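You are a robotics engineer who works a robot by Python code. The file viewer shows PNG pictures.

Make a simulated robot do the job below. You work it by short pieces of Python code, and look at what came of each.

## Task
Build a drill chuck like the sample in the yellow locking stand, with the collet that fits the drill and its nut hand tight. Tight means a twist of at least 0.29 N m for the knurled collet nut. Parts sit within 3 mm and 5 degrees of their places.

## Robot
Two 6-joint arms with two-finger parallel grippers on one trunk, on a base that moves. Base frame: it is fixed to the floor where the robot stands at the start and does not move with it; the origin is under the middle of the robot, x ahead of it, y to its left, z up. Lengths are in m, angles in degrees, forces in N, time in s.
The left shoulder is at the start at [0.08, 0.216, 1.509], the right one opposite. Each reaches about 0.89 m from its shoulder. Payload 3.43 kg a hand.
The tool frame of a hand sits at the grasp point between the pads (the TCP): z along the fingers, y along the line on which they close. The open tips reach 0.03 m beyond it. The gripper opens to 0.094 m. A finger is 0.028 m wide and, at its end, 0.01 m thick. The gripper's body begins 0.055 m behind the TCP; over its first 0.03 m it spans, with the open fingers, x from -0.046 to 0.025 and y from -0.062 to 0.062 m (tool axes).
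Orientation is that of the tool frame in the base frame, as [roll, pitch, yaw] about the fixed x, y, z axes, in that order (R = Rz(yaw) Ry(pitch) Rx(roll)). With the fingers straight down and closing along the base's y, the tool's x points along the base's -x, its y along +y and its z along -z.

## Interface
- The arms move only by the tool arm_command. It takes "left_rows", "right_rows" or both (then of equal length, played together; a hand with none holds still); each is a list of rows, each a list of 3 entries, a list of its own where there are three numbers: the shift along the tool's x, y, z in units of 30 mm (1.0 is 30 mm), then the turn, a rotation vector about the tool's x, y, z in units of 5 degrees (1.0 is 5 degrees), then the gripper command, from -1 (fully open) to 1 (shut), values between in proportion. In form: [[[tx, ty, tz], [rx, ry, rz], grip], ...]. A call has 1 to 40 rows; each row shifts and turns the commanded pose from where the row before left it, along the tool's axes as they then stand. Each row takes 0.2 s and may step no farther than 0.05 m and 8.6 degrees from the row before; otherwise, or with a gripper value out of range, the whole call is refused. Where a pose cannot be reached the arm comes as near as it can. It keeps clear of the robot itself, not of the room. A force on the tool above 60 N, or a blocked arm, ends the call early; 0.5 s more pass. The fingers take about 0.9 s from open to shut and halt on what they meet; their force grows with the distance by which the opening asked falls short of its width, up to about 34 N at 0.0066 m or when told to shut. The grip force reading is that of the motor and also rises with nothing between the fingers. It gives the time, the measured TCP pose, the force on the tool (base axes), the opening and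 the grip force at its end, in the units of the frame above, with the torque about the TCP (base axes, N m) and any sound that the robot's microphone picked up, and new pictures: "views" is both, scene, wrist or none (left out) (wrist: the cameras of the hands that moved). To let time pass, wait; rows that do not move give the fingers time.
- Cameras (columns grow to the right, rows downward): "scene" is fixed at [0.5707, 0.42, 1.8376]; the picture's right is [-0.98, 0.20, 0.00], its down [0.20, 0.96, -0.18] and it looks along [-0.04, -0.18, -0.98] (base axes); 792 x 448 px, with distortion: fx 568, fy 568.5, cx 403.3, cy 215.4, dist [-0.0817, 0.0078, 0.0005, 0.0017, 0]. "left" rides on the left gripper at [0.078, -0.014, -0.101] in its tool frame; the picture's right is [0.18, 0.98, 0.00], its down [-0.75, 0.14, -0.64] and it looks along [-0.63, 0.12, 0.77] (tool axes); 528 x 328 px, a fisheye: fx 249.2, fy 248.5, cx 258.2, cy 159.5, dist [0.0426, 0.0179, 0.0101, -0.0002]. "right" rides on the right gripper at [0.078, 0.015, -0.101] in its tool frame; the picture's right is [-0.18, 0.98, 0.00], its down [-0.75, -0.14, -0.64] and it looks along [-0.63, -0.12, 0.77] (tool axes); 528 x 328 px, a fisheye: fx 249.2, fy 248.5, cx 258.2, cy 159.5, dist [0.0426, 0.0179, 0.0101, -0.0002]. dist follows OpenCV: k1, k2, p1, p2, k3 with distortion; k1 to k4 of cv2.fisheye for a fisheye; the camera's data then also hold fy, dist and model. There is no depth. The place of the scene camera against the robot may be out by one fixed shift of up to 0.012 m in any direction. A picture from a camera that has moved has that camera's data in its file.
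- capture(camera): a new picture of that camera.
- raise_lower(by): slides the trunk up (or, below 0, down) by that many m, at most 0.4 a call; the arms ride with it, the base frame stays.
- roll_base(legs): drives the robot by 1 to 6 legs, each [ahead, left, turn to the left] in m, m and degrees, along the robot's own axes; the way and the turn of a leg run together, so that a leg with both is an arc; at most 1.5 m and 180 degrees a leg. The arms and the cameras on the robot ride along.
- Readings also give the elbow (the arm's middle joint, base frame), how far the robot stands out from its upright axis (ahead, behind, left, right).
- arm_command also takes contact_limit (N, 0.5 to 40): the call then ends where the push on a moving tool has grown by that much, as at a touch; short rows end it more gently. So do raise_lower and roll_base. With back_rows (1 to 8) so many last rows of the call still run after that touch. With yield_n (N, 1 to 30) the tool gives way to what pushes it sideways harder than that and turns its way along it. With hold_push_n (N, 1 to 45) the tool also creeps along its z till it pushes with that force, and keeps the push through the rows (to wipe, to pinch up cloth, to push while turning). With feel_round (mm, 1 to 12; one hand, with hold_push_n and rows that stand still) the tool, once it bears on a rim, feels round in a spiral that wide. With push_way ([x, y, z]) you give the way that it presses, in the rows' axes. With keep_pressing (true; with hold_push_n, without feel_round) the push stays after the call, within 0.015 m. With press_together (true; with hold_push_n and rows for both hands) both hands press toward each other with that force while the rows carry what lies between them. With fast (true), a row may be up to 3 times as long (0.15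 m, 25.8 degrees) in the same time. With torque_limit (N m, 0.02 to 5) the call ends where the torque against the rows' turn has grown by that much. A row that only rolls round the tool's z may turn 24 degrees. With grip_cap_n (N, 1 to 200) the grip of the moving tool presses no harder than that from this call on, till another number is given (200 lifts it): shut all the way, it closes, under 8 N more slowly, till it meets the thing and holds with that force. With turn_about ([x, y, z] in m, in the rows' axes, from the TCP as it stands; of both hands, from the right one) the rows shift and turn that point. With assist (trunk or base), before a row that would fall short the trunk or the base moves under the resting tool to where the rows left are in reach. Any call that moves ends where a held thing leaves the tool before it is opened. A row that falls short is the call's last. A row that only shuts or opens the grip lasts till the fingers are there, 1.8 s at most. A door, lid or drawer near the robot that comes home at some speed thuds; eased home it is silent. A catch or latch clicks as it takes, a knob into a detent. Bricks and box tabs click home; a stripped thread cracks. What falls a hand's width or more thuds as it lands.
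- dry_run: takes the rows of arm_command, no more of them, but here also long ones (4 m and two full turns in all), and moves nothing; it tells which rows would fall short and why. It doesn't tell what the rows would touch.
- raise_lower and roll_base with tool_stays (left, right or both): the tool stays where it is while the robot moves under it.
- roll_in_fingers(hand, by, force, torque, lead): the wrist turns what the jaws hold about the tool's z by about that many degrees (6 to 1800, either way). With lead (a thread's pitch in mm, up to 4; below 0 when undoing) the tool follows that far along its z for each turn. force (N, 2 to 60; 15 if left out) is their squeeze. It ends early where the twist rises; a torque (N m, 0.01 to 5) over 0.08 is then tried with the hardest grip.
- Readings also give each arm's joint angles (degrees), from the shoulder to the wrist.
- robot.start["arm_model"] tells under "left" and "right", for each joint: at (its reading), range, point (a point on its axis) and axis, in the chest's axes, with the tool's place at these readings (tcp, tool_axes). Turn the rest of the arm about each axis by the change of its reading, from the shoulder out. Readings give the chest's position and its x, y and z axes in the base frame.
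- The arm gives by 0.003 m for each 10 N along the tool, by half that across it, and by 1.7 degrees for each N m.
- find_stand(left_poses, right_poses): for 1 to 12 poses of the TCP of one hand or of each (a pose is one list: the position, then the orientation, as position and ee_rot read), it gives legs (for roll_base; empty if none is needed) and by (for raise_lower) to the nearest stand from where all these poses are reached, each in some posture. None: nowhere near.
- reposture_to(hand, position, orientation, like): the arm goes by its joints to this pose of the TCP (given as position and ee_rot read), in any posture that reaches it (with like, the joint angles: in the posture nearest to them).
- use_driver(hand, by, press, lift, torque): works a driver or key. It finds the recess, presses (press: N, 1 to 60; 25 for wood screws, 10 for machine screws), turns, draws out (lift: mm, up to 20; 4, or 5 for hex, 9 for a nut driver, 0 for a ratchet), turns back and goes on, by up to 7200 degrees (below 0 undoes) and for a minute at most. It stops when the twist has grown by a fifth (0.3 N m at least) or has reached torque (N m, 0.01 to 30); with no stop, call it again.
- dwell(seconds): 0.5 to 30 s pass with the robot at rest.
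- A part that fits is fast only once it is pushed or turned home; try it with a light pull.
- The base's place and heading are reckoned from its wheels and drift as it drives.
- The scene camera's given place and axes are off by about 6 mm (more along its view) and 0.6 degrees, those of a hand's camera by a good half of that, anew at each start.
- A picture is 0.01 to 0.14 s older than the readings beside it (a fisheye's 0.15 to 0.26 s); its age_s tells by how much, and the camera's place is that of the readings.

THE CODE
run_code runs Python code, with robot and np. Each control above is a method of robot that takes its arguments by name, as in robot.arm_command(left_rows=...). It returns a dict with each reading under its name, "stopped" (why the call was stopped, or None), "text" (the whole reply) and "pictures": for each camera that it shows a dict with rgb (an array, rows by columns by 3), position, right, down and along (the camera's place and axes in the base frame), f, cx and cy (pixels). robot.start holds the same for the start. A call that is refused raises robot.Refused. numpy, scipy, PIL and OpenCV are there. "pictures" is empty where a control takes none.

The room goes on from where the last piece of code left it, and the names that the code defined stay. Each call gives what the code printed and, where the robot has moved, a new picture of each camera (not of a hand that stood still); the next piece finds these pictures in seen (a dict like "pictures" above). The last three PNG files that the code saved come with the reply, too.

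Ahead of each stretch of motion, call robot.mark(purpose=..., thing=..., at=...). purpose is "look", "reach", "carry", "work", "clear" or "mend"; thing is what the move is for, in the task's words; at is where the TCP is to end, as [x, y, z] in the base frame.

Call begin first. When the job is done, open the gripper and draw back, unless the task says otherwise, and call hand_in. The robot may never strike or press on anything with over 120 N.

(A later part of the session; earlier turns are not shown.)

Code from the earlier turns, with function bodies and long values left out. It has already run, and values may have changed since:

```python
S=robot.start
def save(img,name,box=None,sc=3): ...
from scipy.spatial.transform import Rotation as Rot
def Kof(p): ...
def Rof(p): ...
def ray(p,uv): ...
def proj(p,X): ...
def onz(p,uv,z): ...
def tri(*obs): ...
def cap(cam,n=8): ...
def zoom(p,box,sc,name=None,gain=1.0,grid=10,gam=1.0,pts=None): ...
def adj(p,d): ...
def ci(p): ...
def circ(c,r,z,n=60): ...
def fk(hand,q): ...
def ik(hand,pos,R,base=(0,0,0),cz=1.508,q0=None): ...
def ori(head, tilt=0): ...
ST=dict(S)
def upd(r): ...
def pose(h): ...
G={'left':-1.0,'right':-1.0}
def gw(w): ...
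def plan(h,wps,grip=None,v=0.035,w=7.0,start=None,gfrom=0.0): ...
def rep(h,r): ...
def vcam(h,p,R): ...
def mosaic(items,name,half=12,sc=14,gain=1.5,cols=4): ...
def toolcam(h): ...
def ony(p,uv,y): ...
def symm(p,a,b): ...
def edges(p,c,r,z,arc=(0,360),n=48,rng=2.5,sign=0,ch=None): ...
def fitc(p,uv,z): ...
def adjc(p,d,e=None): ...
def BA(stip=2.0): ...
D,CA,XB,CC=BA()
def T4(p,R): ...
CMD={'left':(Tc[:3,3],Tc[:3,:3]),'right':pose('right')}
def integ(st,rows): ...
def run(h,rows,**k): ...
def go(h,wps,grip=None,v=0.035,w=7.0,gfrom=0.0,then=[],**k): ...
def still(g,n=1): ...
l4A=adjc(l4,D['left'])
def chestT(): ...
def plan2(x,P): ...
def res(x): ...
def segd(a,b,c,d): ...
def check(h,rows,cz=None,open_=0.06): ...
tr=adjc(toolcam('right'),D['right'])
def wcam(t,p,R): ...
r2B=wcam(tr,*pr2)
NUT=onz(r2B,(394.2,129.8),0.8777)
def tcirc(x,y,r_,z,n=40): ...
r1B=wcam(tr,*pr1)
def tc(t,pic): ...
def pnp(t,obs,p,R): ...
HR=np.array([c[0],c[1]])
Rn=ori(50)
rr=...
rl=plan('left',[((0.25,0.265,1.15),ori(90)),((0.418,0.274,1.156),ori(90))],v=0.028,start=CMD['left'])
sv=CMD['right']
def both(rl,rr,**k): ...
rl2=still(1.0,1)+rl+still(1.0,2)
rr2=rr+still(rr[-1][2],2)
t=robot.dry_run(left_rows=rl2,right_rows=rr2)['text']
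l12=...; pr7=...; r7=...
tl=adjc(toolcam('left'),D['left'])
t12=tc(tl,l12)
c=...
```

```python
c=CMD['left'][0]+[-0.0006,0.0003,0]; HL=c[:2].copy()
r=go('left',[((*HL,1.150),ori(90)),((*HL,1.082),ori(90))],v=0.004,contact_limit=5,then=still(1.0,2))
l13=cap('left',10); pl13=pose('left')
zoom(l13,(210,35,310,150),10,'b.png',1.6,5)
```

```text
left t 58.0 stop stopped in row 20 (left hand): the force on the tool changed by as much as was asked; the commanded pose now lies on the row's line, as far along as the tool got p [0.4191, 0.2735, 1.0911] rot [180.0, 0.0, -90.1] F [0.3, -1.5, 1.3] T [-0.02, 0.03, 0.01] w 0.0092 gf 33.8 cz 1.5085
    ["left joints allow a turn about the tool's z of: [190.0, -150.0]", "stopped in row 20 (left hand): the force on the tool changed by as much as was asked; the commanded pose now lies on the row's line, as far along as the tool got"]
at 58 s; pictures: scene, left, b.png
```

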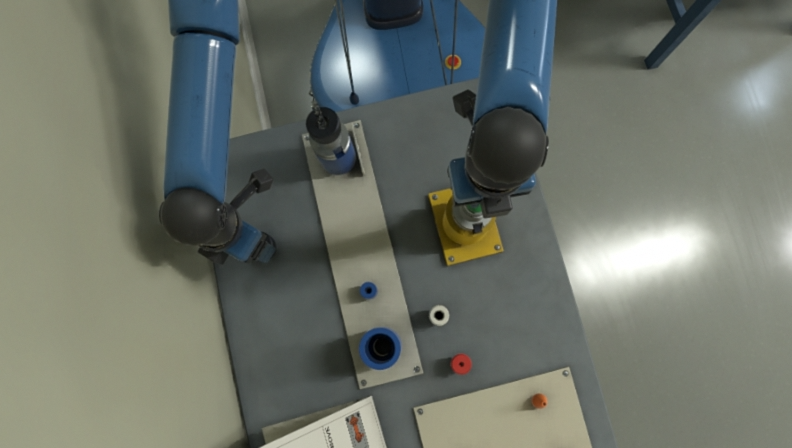

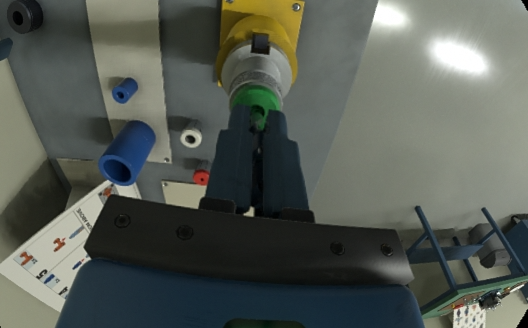

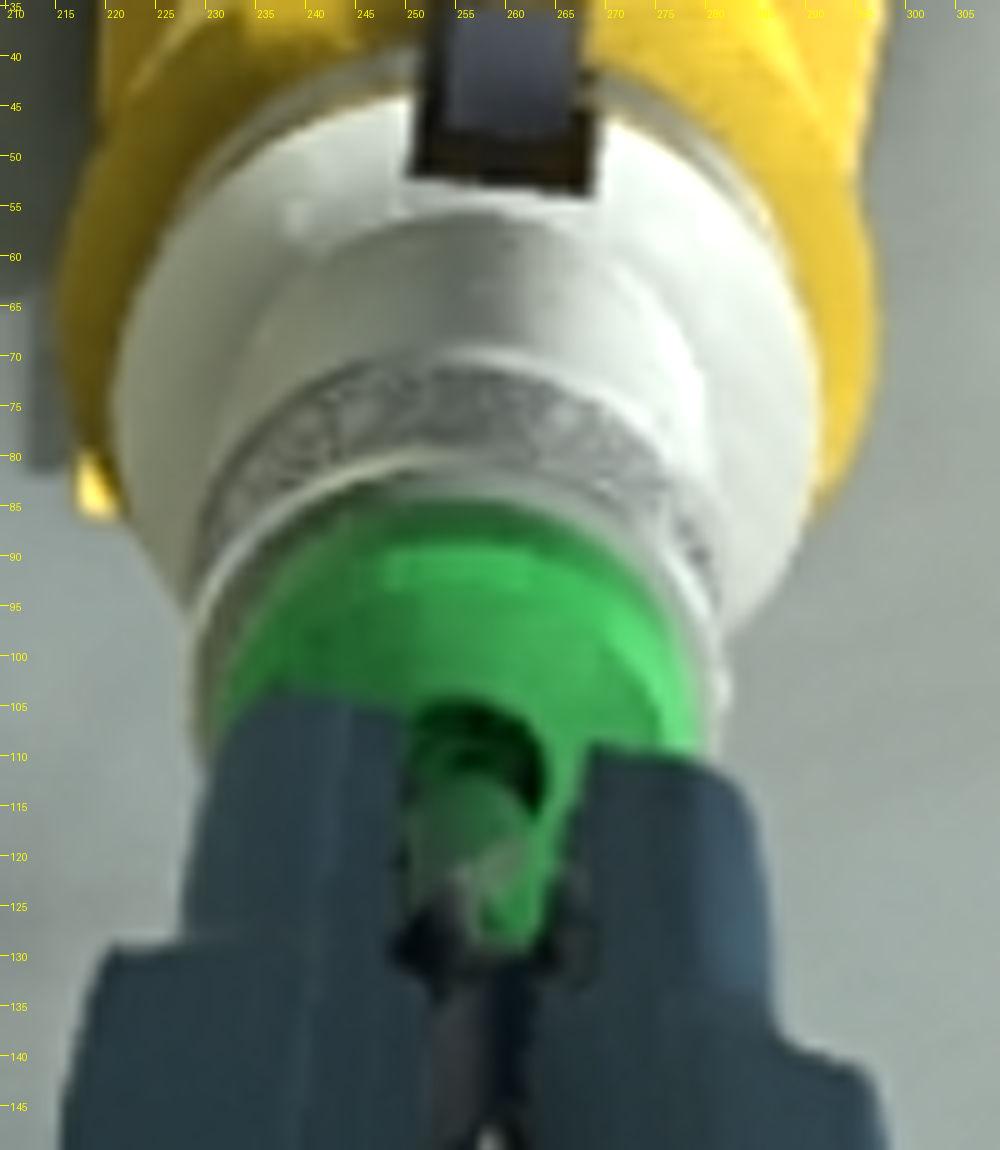

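```python
CMD['left']=(np.array([*HL,1.0902]),ori(90))
PK=(0.24,0.235,1.13); RK=ori(16,25)
print(proj(wcam(tl,np.array(PK),RK),[(0.419,0.274,z) for z in (0.954,1.03,1.06,1.12)]).round())
rows=plan('left',[((HL[0],HL[1]-0.004,1.13),ori(90)),((HL[0]-0.005,HL[1]-0.02,1.158),ori(88)),((0.34,0.245,1.15),ori(60,10)),(PK,RK)],grip=gw(0.05),start=CMD['left'])+still(gw(0.05))
print(len(rows),robot.dry_run(left_rows=rows)['text'])
t7=tc(tr,r7); z=pr7[0][2]-0.8777
for zz in (z-.003,z,z+.003):
    c=onz(tr,(257.5,79),zz); print(zz,fitc(t7,edges(t7,c,.01,zz,sign=1),zz),fitc(t7,edges(t7,c,.025,zz+.0025,arc=(90,270),sign=1),zz+.0025))
print(tri((wcam(tr,*pr7),(257.5,79)),(r2B,(394.2,129.8)),(r1B,(92,75.3))))
```

```text
[[239. 102.]
 [232. 146.]
 [229. 167.]
 [223. 212.]]
16 every row is in reach
0.0806 (array([0.00323387, 0.00084315, 0.01040426]), np.float64(0.00020546349944203392)) (array([0.00317052, 0.00079231, 0.02481988]), np.float64(0.00017699640242060155))
0.08360000000000001 (array([0.00204033, 0.00060925, 0.01057848]), np.float64(0.00020632165901832047)) (array([0.00200675, 0.00056672, 0.02522433]), np.float64(0.00018640336006317082))
0.08660000000000001 (array([0.00085044, 0.00036408, 0.01075638]), np.float64(0.00021381880868752846)) (array([0.00080874, 0.00033923, 0.02562353]), np.float64(0.00018508682377520167))
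(array([0.7783, 0.2537, 0.8789]), [0.0009, 0.0006, 0.0008])
at 58 s; pictures: scene
```

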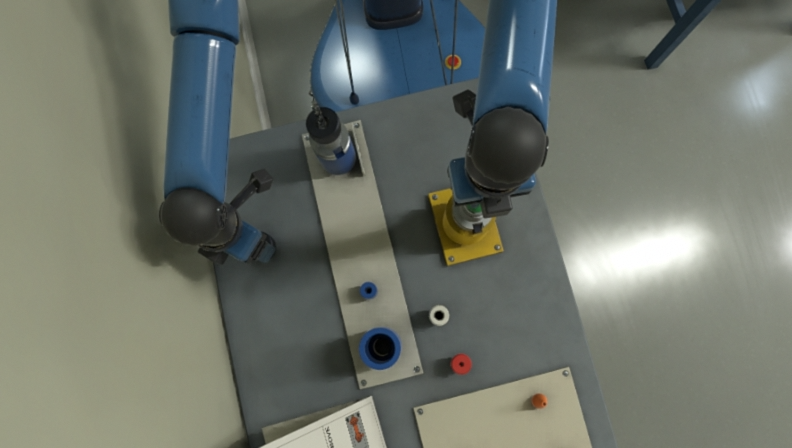

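```python
PK=(0.24,0.235,1.135); RK=ori(16,30)
rows=plan('left',[((HL[0],HL[1]-0.004,1.13),ori(90)),((HL[0]-0.003,HL[1]-0.02,1.158),ori(88)),((0.34,0.245,1.15),ori(60,12)),(PK,RK)],grip=gw(0.05),start=CMD['left'])+still(gw(0.05))
t=robot.dry_run(left_rows=rows)['text']; print(t)
if t.startswith('every'):
    robot.mark(purpose='clear',thing='drill',at=list(PK))
    r=run('left',still(gw(0.05))+rows)
    l14=cap('left',12); pl14=pose('left')
    zoom(l14,(170,60,300,220),7,'a.png',1.5)
    robot.mark(purpose='reach',thing='knurled collet nut',at=[0.779,0.253,0.898])
    z0=ST['right_position'][2]
    r=upd(robot.raise_lower(by=-0.05)); rep('right',r); rep('left',r); print(r['trunk travel left (down, up)'])
    for h in CMD: CMD[h]=(CMD[h][0]+[0,0,-0.05],CMD[h][1])
    r8=cap('right',10); pr8=pose('right'); dz=pr8[0][2]-0.879
    zoom(r8,(190,50,330,170),8,'b.png',2.2,pts=np.vstack([tcirc(0,0,.0105,dz,20),tcirc(0,0,.025,dz+.0025),tcirc(0,0,.025,dz+.028)]))
```

```text
every row is in reach
left t 62.4 stop None p [0.24, 0.235, 1.1352] rot [180.0, 30.3, -164.4] F [0.5, -0.2, -0.5] T [-0.01, -0.05, -0.03] w 0.0503 gf 0.0 cz 1.5085
   err mm [-0.   0.   0.2] deg [ 0.08 -0.29 -0.4 ]
    ["left joints allow a turn about the tool's z of: [100.0, -240.0]"]
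right t 63.6 stop None p [0.7818, 0.2554, 0.9117] rot [179.8, 0.1, -130.0] F [0.0, 0.3, -0.3] T [0.04, 0.01, 0.01] w 0.07 gf 0.1 cz 1.4581
left t 63.6 stop None p [0.2393, 0.2325, 1.0857] rot [180.0, 30.3, -164.3] F [1.3, -0.5, 0.0] T [0.01, 0.04, -0.01] w 0.0503 gf 0.0 cz 1.4581
[-0.79, 0.05]
at 64 s; pictures: scene, right, left, a.png, b.png
```

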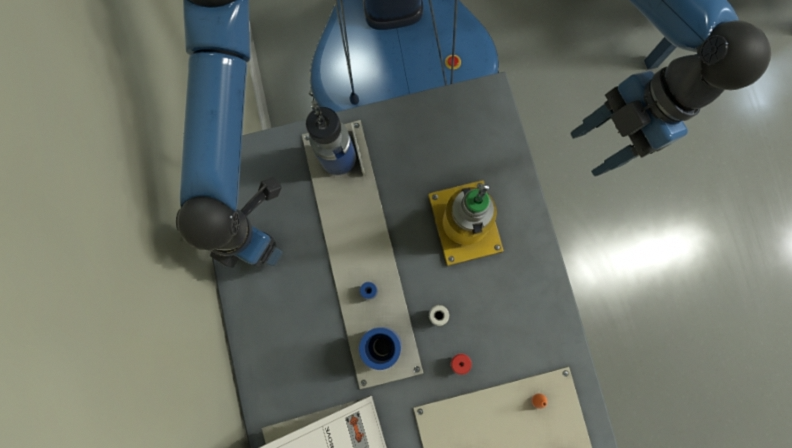

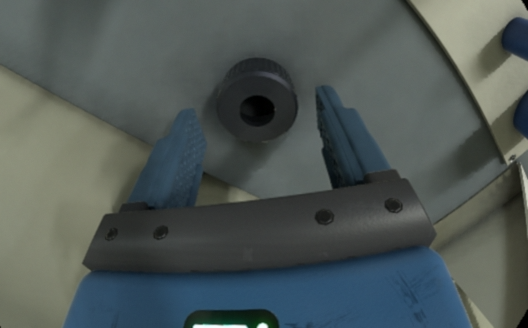

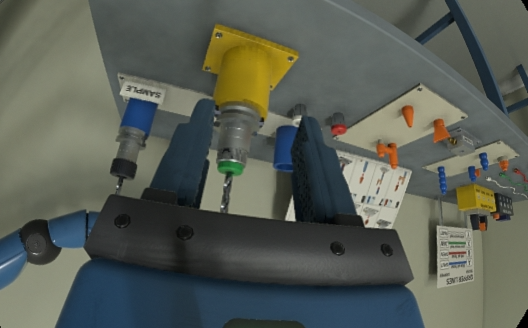

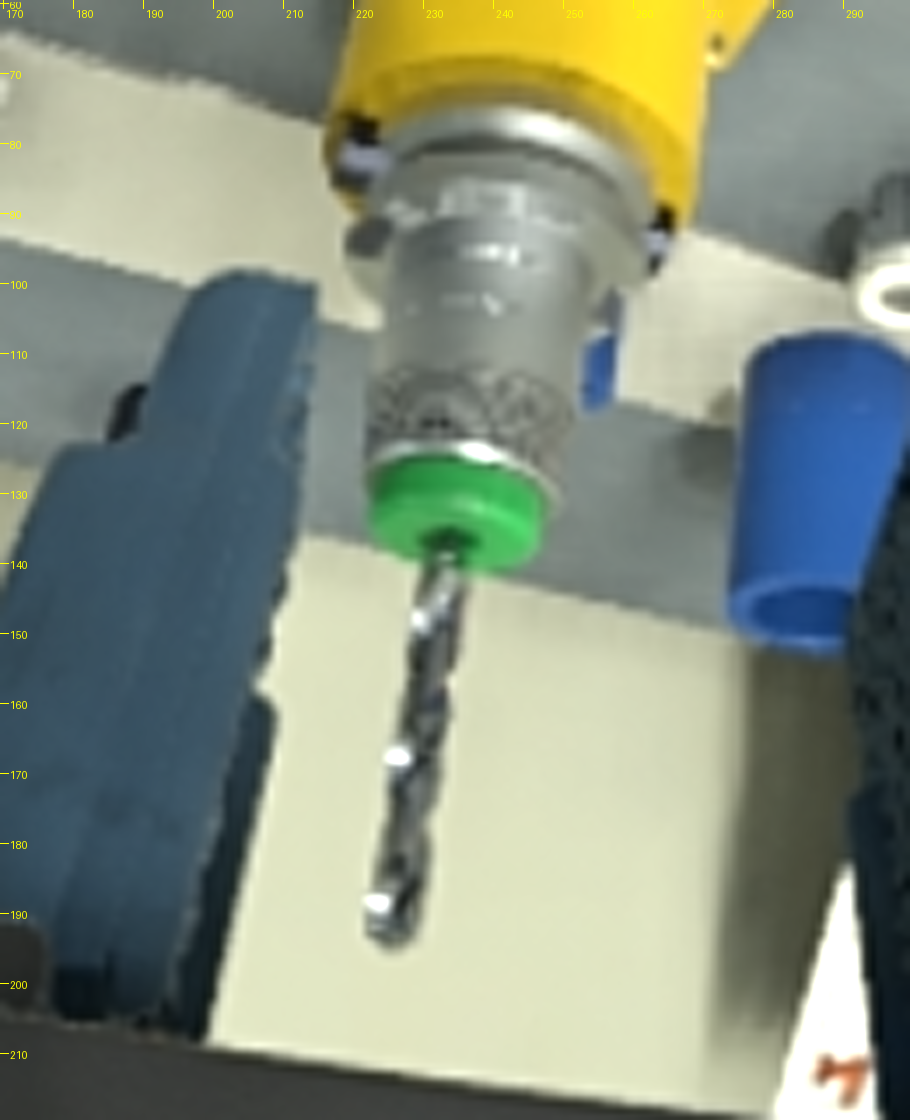

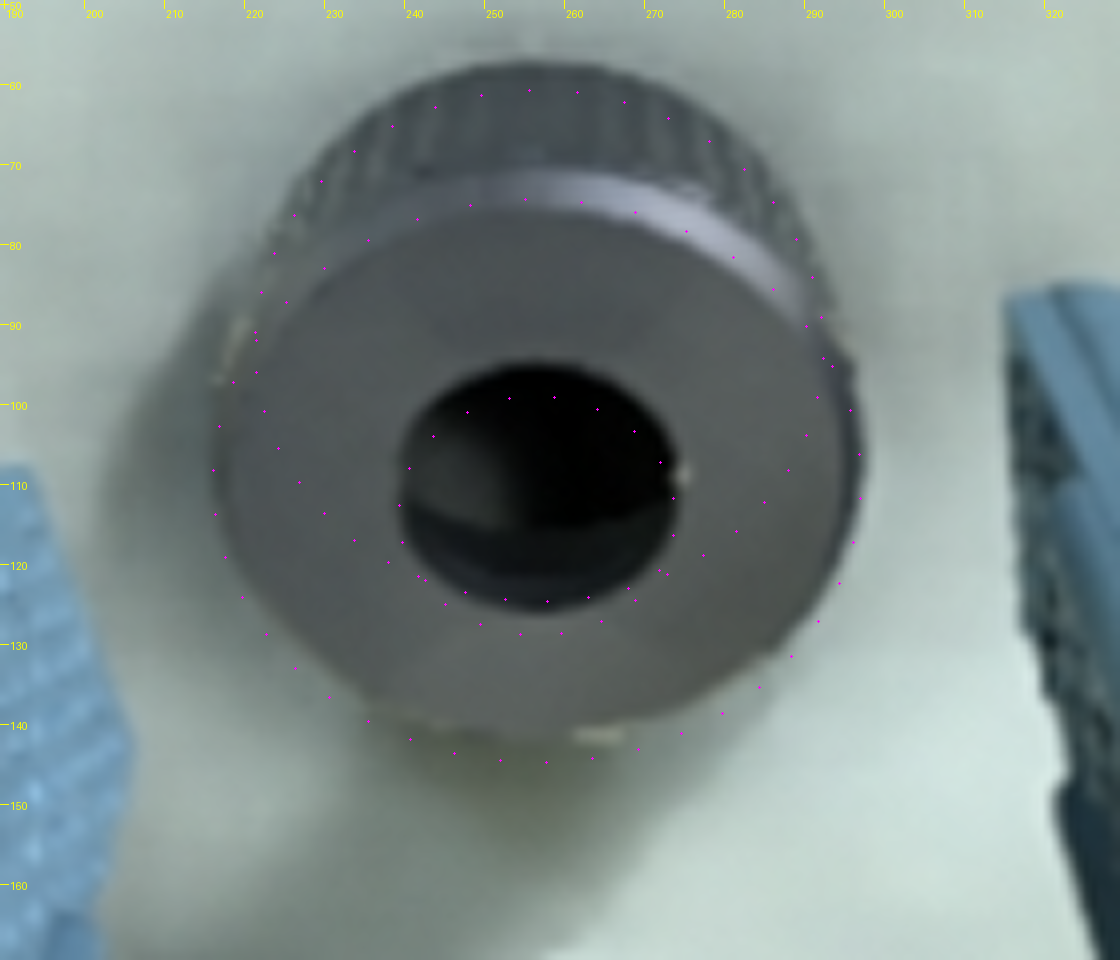

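```python
def zaxis(c,uv,xy):
    d=ray(c,uv); o=c['position']; t=((np.array(xy)-o[:2])@d[:2])/(d[:2]@d[:2]); return (o+t*d).round(4)
c14=wcam(tl,*pl14); AX=(0.419,0.2735)
print('collet top',zaxis(c14,(233.6,137.2),AX),'tip far edge',zaxis(c14,(225.3,195),(AX[0]+.004,AX[1]+.001)),'tip centre',zaxis(c14,(225.3,195),AX))
print('sample',zaxis(l4A,(155.5,144),XB['snut'][:2]),zaxis(l4A,(142.5,191.5),XB['snut'][:2]))
t8=tc(tr,r8)
for zz in (dz-.003,dz,dz+.003):
    c=onz(tr,(256.6,110.3),zz); print(zz,fitc(t8,edges(t8,c,.0105,zz,sign=1),zz),fitc(t8,edges(t8,c,.025,zz+.0025,arc=(90,270),sign=1),zz+.0025))
```

```text
collet top [0.4191 0.2732 1.0425] tip far edge [0.423  0.2745 1.1205] tip centre [0.419  0.2734 1.1213]
sample [0.6403 0.1107 1.036 ] [0.6404 0.111  1.1124]
0.029699999999999952 (array([0.00398293, 0.00079508, 0.01051024]), np.float64(0.00013206381308290043)) (array([0.00407048, 0.00077708, 0.02449802]), np.float64(0.0008973031872798215))
0.03269999999999995 (array([0.0023514 , 0.00045824, 0.01075497]), np.float64(0.00013469723890637613)) (array([0.00269799, 0.00052115, 0.02508091]), np.float64(0.0007538610531750983))
0.035699999999999954 (array([0.00071994, 0.0001336 , 0.01100252]), np.float64(0.00013837553492689744)) (array([0.00148558, 0.00027962, 0.02574537]), np.float64(0.0008187541103227396))
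at 64 s; pictures: none, as the robot has not moved
```

```python
p,R=CMD['right']
r=go('right',[(p+R@[0.0026,0.0005,0.0135],R)],grip=gw(0.062),v=0.007,then=still(1.0))
r9=cap('right',10); pr9=pose('right')
zoom(r9,(190,50,330,170),8,'b.png',2.2,pts=np.vstack([tcirc(0,0,.0107,.019,20),tcirc(0,0,.025,.0215),tcirc(0,0,.025,.047)]))
if 0.045<r['right_gripper_width']<0.052:
    robot.mark(purpose='carry',thing='knurled collet nut over the drill onto the chuck body',at=[0.419,0.274,1.078])
    r=upd(robot.raise_lower(by=0.05)); rep('right',r); print(r['trunk travel left (down, up)'])
    for h in CMD: CMD[h]=(CMD[h][0]+[0,0,0.05],CMD[h][1])
    print(CMD['right'][0])
    p=CMD['right'][0]
    rr=plan('right',[((p[0]-0.02,p[1]+0.008,1.04),ori(53)),((0.66,0.29,1.14),ori(68)),((0.50,0.285,1.178),ori(84)),((HR[0],HR[1],1.178),ori(90))],start=CMD['right'])+still(1.0,2)
    check('right',rr); print(robot.dry_run(right_rows=rr)['text'])
```

```text
right t 66.2 stop None p [0.7779, 0.254, 0.8978] rot [179.8, 0.1, -130.0] F [-0.1, 0.9, -0.1] T [0.0, 0.02, -0.01] w 0.0495 gf 34.1 cz 1.458
   err mm [ 1.9  0.9 -0.7] deg [0.21 0.09 0.  ]
    ["right joints allow a turn about the tool's z of: [140.0, -200.0]"]
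right t 67.4 stop None p [0.7789, 0.2534, 0.9482] rot [179.8, 0.0, -130.0] F [-0.1, 1.0, -2.7] T [0.01, 0.0, 0.0] w 0.0495 gf 33.8 cz 1.5085
[-0.84, 0.0]
[0.77602945 0.2530649  0.9485    ]
[0.775 0.254 0.961] [ 12.8  39.7  41.  -80.7  26.9] 0.0 cam 0.065
[0.772 0.255 0.985] [ 12.5  38.3  47.9 -86.3  26.5] 0.0 cam 0.073
[0.764 0.258 1.018] [ 11.6  37.6  55.2 -92.9  26.3] 0.0 cam 0.078
[0.753 0.262 1.048] [ 10.4  37.9  60.  -98.   25.7] 0.0 cam 0.078
[0.735 0.27  1.077] [   8.5   39.3   62.8 -102.1   23.9] 0.0 cam 0.085
[0.711 0.28  1.104] [   6.    41.3   64.1 -105.4   22.7] 0.0 cam 0.096
[0.683 0.288 1.127] [   3.3   43.1   64.7 -107.9   21.8] 0.0 cam 0.11
[0.655 0.29  1.142] [   0.6   44.1   65.8 -109.9   20.9] 0.0 fore 0.111
[0.625 0.29  1.154] [  -2.4   44.7   66.8 -111.5   20.5] 0.0 fore 0.113
[0.591 0.289 1.164] [  -5.7   45.5   67.2 -112.7   20.4] 0.0 fore 0.117
[0.556 0.288 1.172] [  -9.    46.6   66.6 -113.2   20.5] 0.0 fore 0.124
[0.52  0.286 1.177] [ -12.4   47.8   65.1 -112.9   20.5] 0.0 fore 0.133
[0.486 0.284 1.178] [ -15.6   49.1   62.8 -111.8   20.7] 0.0 fore 0.143
[0.452 0.279 1.178] [ -18.8   50.2   60.6 -110.8   21.4] 0.0 fore 0.156
[0.429 0.275 1.178] [ -21.    51.    59.  -110.    21.9] 0.0 fore 0.165
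[0.418 0.273 1.178] [ -22.    51.5   58.  -109.5   22.1] 0.0 fore 0.17
[0.418 0.273 1.178] [ -22.    51.5   58.  -109.5   22.1] 0.0 fore 0.17
[0.418 0.273 1.178] [ -22.    51.5   58.  -109.5   22.1] 0.0 fore 0.17
every row is in reach
at 67 s; pictures: scene, right, left, b.png
```

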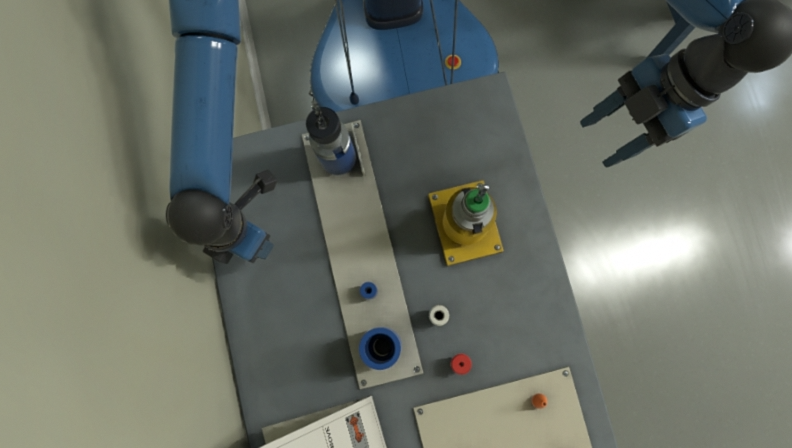

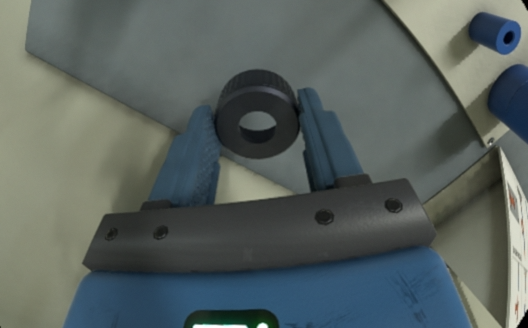

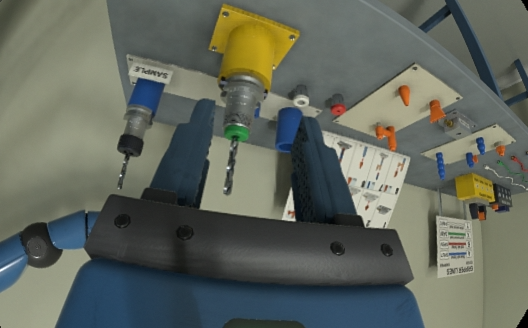

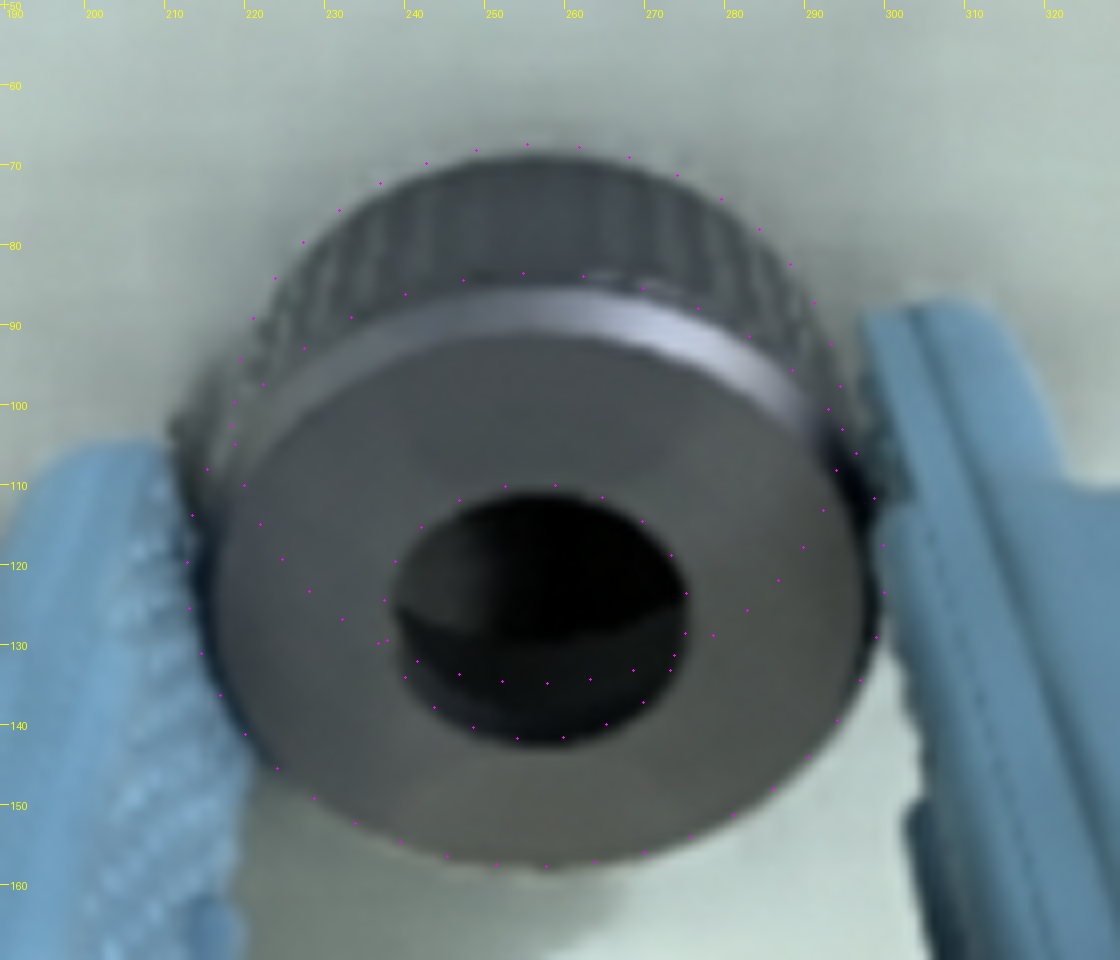

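```python
r=run('right',rr)
r10=cap('right',10); pr10=pose('right'); l15=cap('left',10); dz=pr10[0][2]-1.0392
zoom(r10,(200,10,320,170),7,'b.png',1.7,pts=np.vstack([tcirc(0,0,.0107,.019,20),tcirc(0,0,.0165,dz+.002),tcirc(0,0,.0315,dz+.062),tcirc(0,0,.04,dz+.087)]))
zoom(l15,(170,90,300,225),8,'a.png',1.6,pts=proj(c14,[(*AX,z) for z in np.arange(1.03,1.17,.005)]))
```

```text
right t 71.1 stop None p [0.4216, 0.2729, 1.1771] rot [179.5, -0.1, -90.1] F [-0.1, 0.0, -0.8] T [0.01, 0.02, -0.01] w 0.0495 gf 34.5 cz 1.5086
   err mm [ 4.   0.  -0.9] deg [-0.1  0.5 -0.1]
    ['left_mean force: [-0.12, 0.16, -0.06]', 'right_mean force: [-0.2, 0.46, -2.17]', "right joints allow a turn about the tool's z of: [150.0, -190.0]"]
at 71 s; pictures: scene, right, b.png, a.png
```

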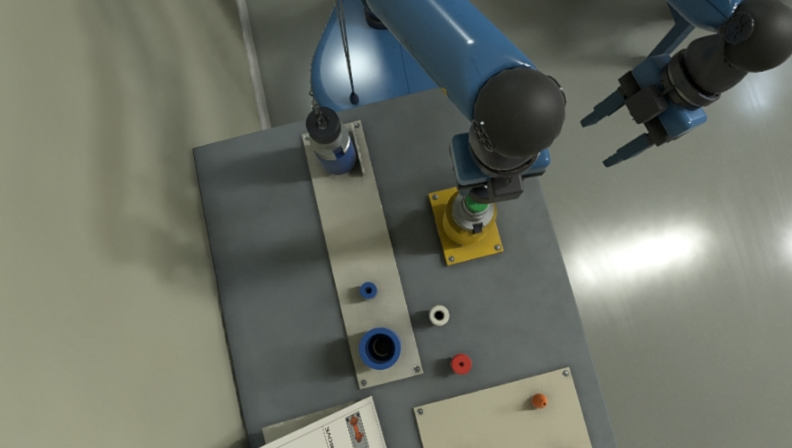

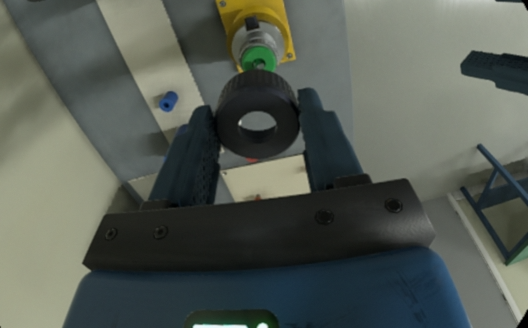

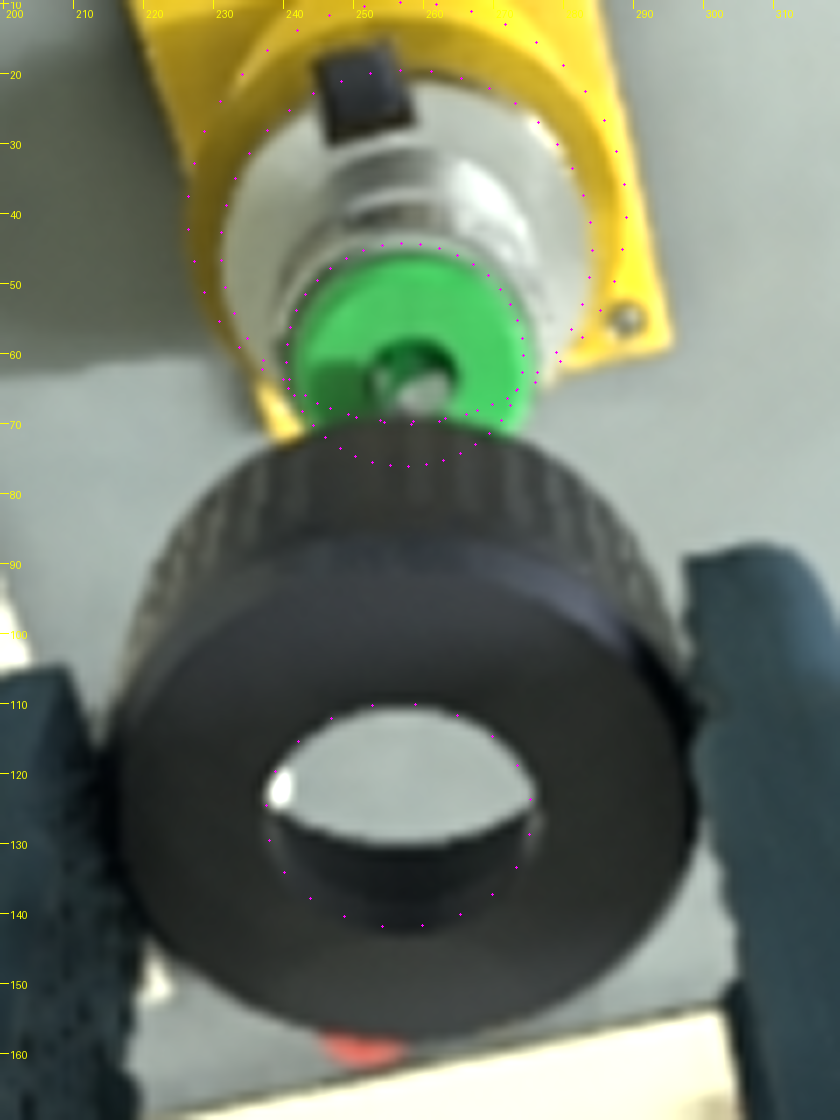

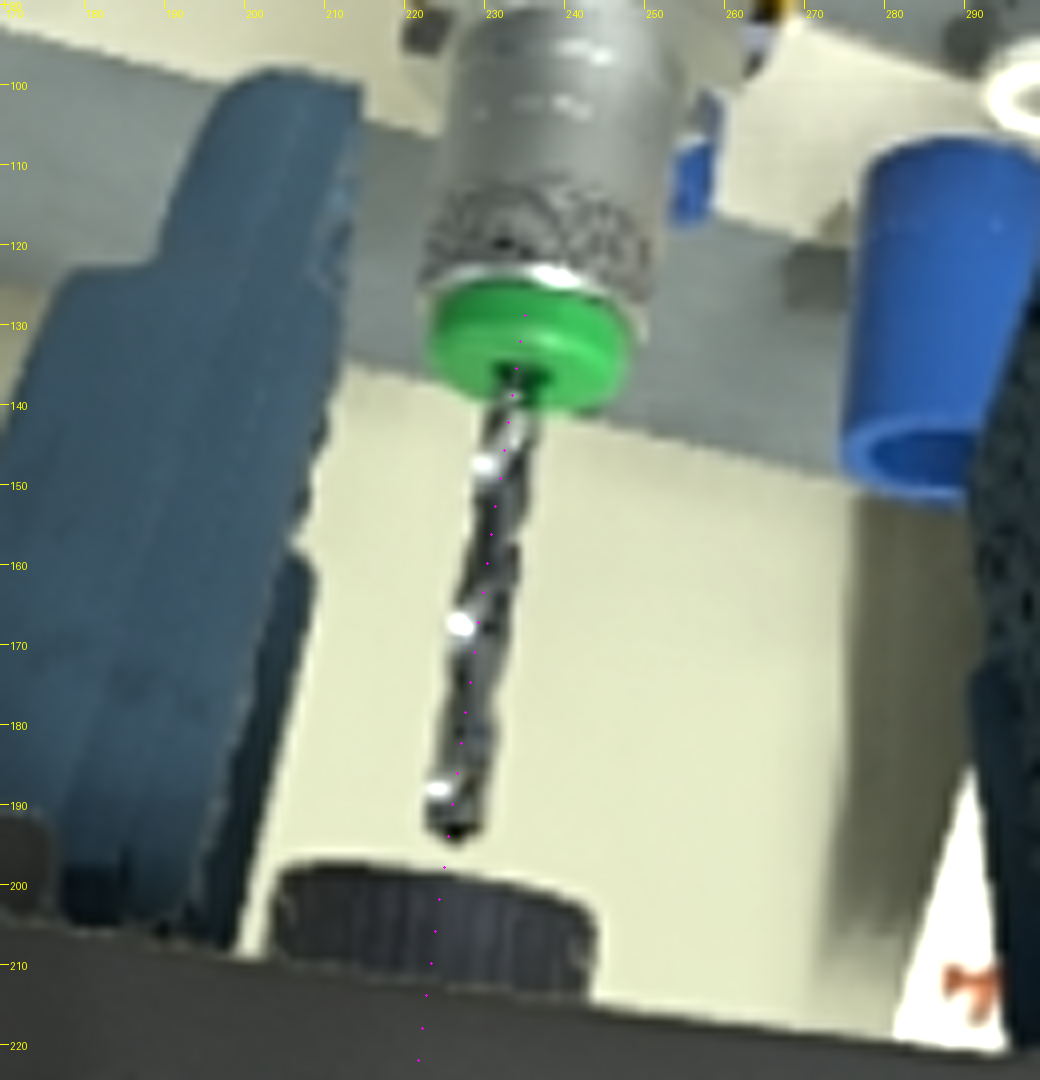

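```python
CMD['right']=(np.array([0.4210,0.2730,1.1772]),Rot.from_euler('y',0.3,degrees=True).as_matrix()@ori(89.85))
HN=np.array([0.4194,0.2738])
r=go('right',[((*HN,1.168),ori(90)),((*HN,1.096),ori(90))],v=0.012,then=still(1.0,2))
r11=cap('right',10); pr11=pose('right'); l16=cap('left',10); dz=pr11[0][2]-1.0392
zoom(r11,(200,10,320,170),7,'b.png',1.7,pts=np.vstack([tcirc(0,0,.0107,.019,20),tcirc(0,0,.0315,dz+.062),tcirc(0,0,.04,dz+.087)]))
zoom(l16,(170,90,300,225),8,'a.png',1.6,pts=proj(c14,[(*AX,z) for z in np.arange(1.03,1.17,.005)])+[0.7,-0.5])
```

```text
right t 73.4 stop None p [0.4187, 0.2739, 1.0984] rot [-179.9, 0.3, -89.9] F [0.4, -0.3, -1.1] T [0.01, 0.01, 0.0] w 0.0495 gf 33.6 cz 1.5086
   err mm [-0.7  0.1  2.4] deg [ 0.3 -0.1  0.1]
    ['left_mean force: [-0.07, -0.13, 0.14]', 'right_mean force: [0.52, -0.13, -1.57]', "right joints allow a turn about the tool's z of: [150.0, -190.0]"]
at 73 s; pictures: scene, right, b.png, a.png
```

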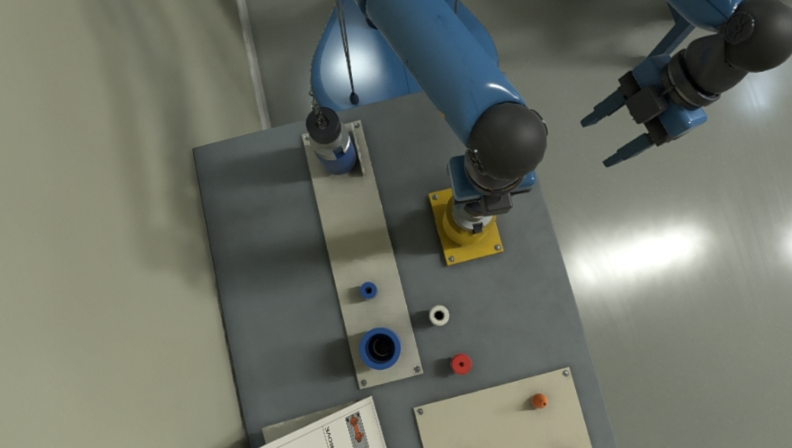

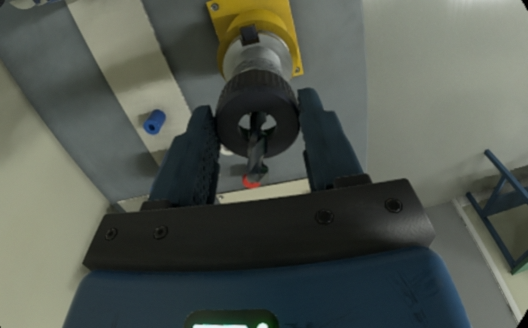

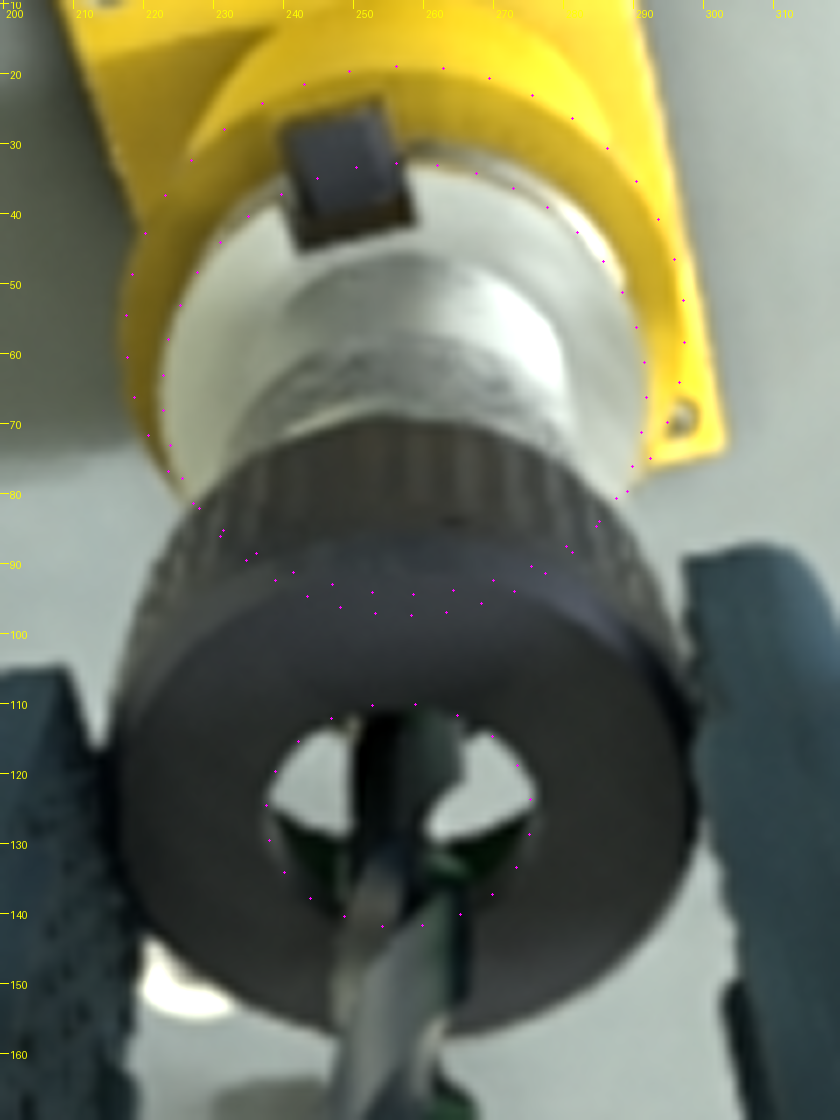

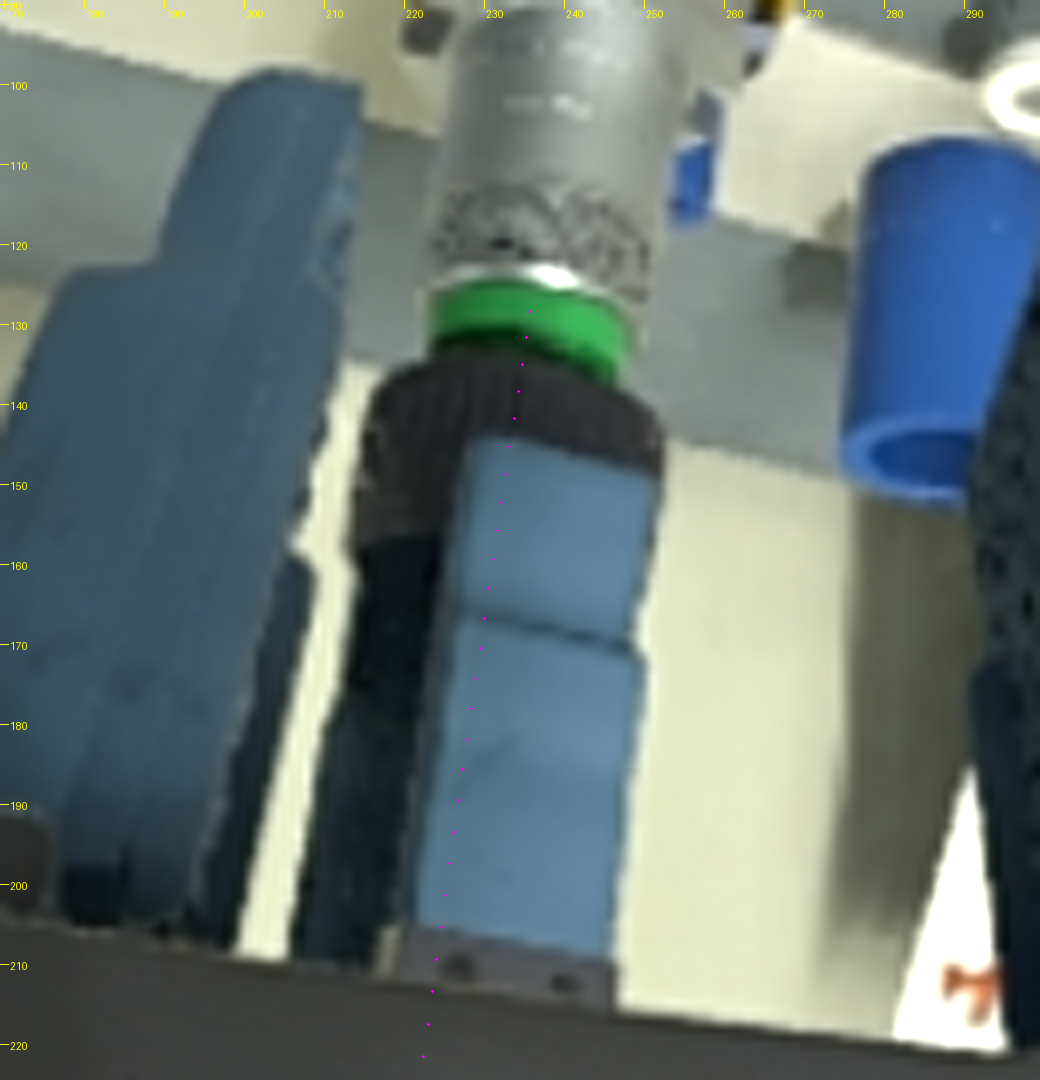

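```python
r=go('right',[((*HN,1.066),ori(90))],v=0.003,contact_limit=5,then=still(1.0,2))
def look():
    global rN,lN
    rN=cap('right',8); lN=cap('left',8)
    zoom(rN,(190,30,330,220),6,'b.png',1.8,pts=tcirc(0,0,.0107,.019,20))
    zoom(lN,(170,80,300,220),8,'a.png',1.7,pts=proj(c14,[(*AX,z) for z in np.arange(1.03,1.17,.005)])+[0.7,-0.5])
look()
```

```text
right t 76.3 stop stopped in row 12 (right hand): the force on the tool changed by as much as was asked; the commanded pose now lies on the row's line, as far along as the tool got p [0.4183, 0.2729, 1.0727] rot [179.9, 0.2, -90.0] F [0.2, -0.9, -2.0] T [-0.02, 0.1, 0.01] w 0.0495 gf 34.5 cz 1.5091
    ["right joints allow a turn about the tool's z of: [150.0, -190.0]", "stopped in row 12 (right hand): the force on the tool changed by as much as was asked; the commanded pose now lies on the row's line, as far along as the tool got"]
at 76 s; pictures: scene, right, b.png, a.png
```

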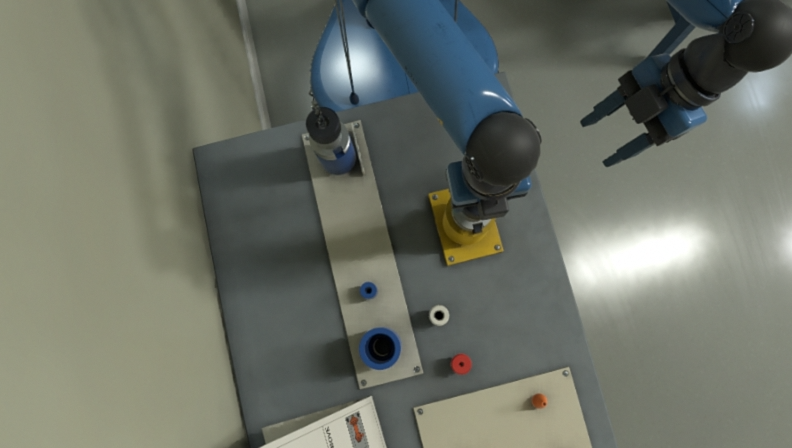

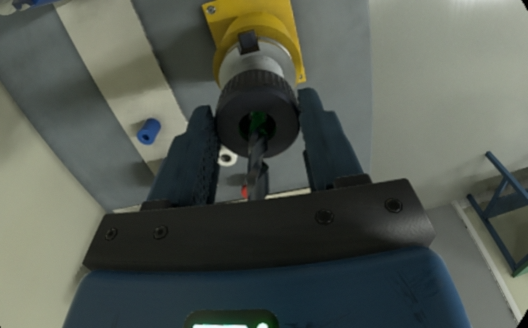

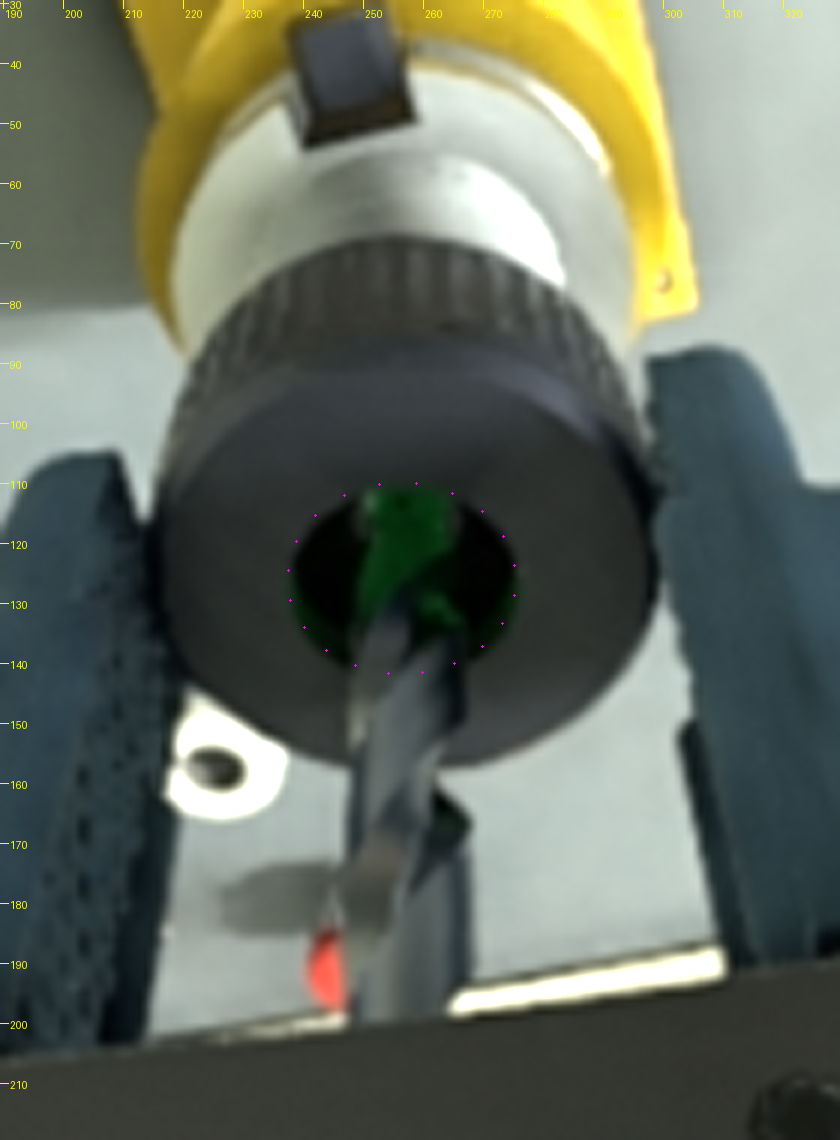

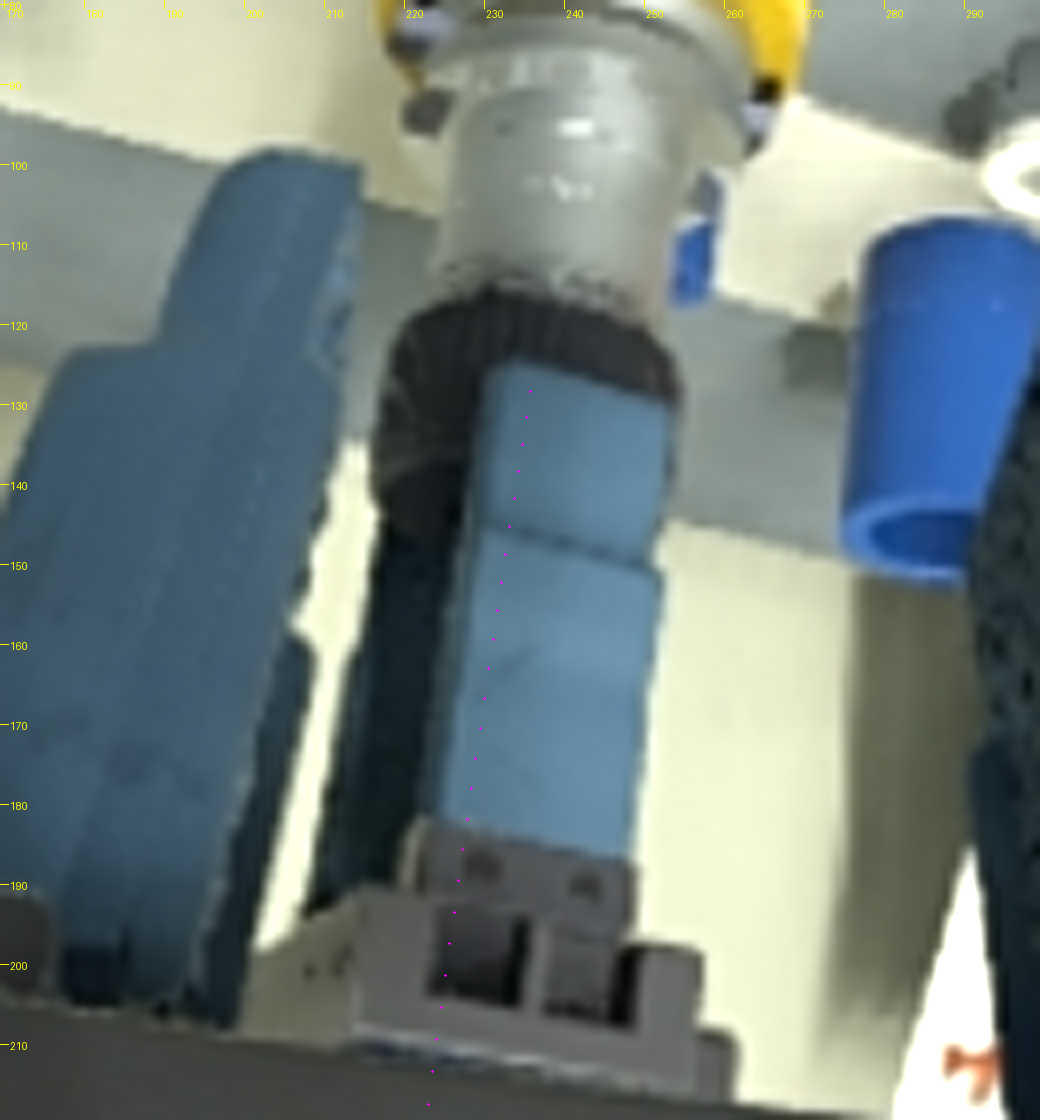

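```python
l17=lN; r17=rN
robot.mark(purpose='work',thing='screw the knurled collet nut on',at=[HN[0],HN[1],1.066])
r=upd(robot.roll_in_fingers(hand='right',by=540,force=15,torque=0.08,lead=1.5)); rep('right',r)
print([l for l in r['text'].split('\n') if l.split(':')[0] not in S])
look()
```

```text
right t 105.7 stop None p [0.4185, 0.2751, 1.0707] rot [-179.4, 0.3, -90.1] F [-0.2, -1.3, 0.3] T [-0.01, -0.01, -0.01] w 0.0751 gf 0.0 cz 1.5092
['left_mean force: [0.05, -0.02, 0.06]', 'right_mean force: [0.13, -0.74, -1.05]', 'fingers rolled: 540.0', 'strokes: 5']
at 106 s; pictures: scene, right, b.png, a.png
```

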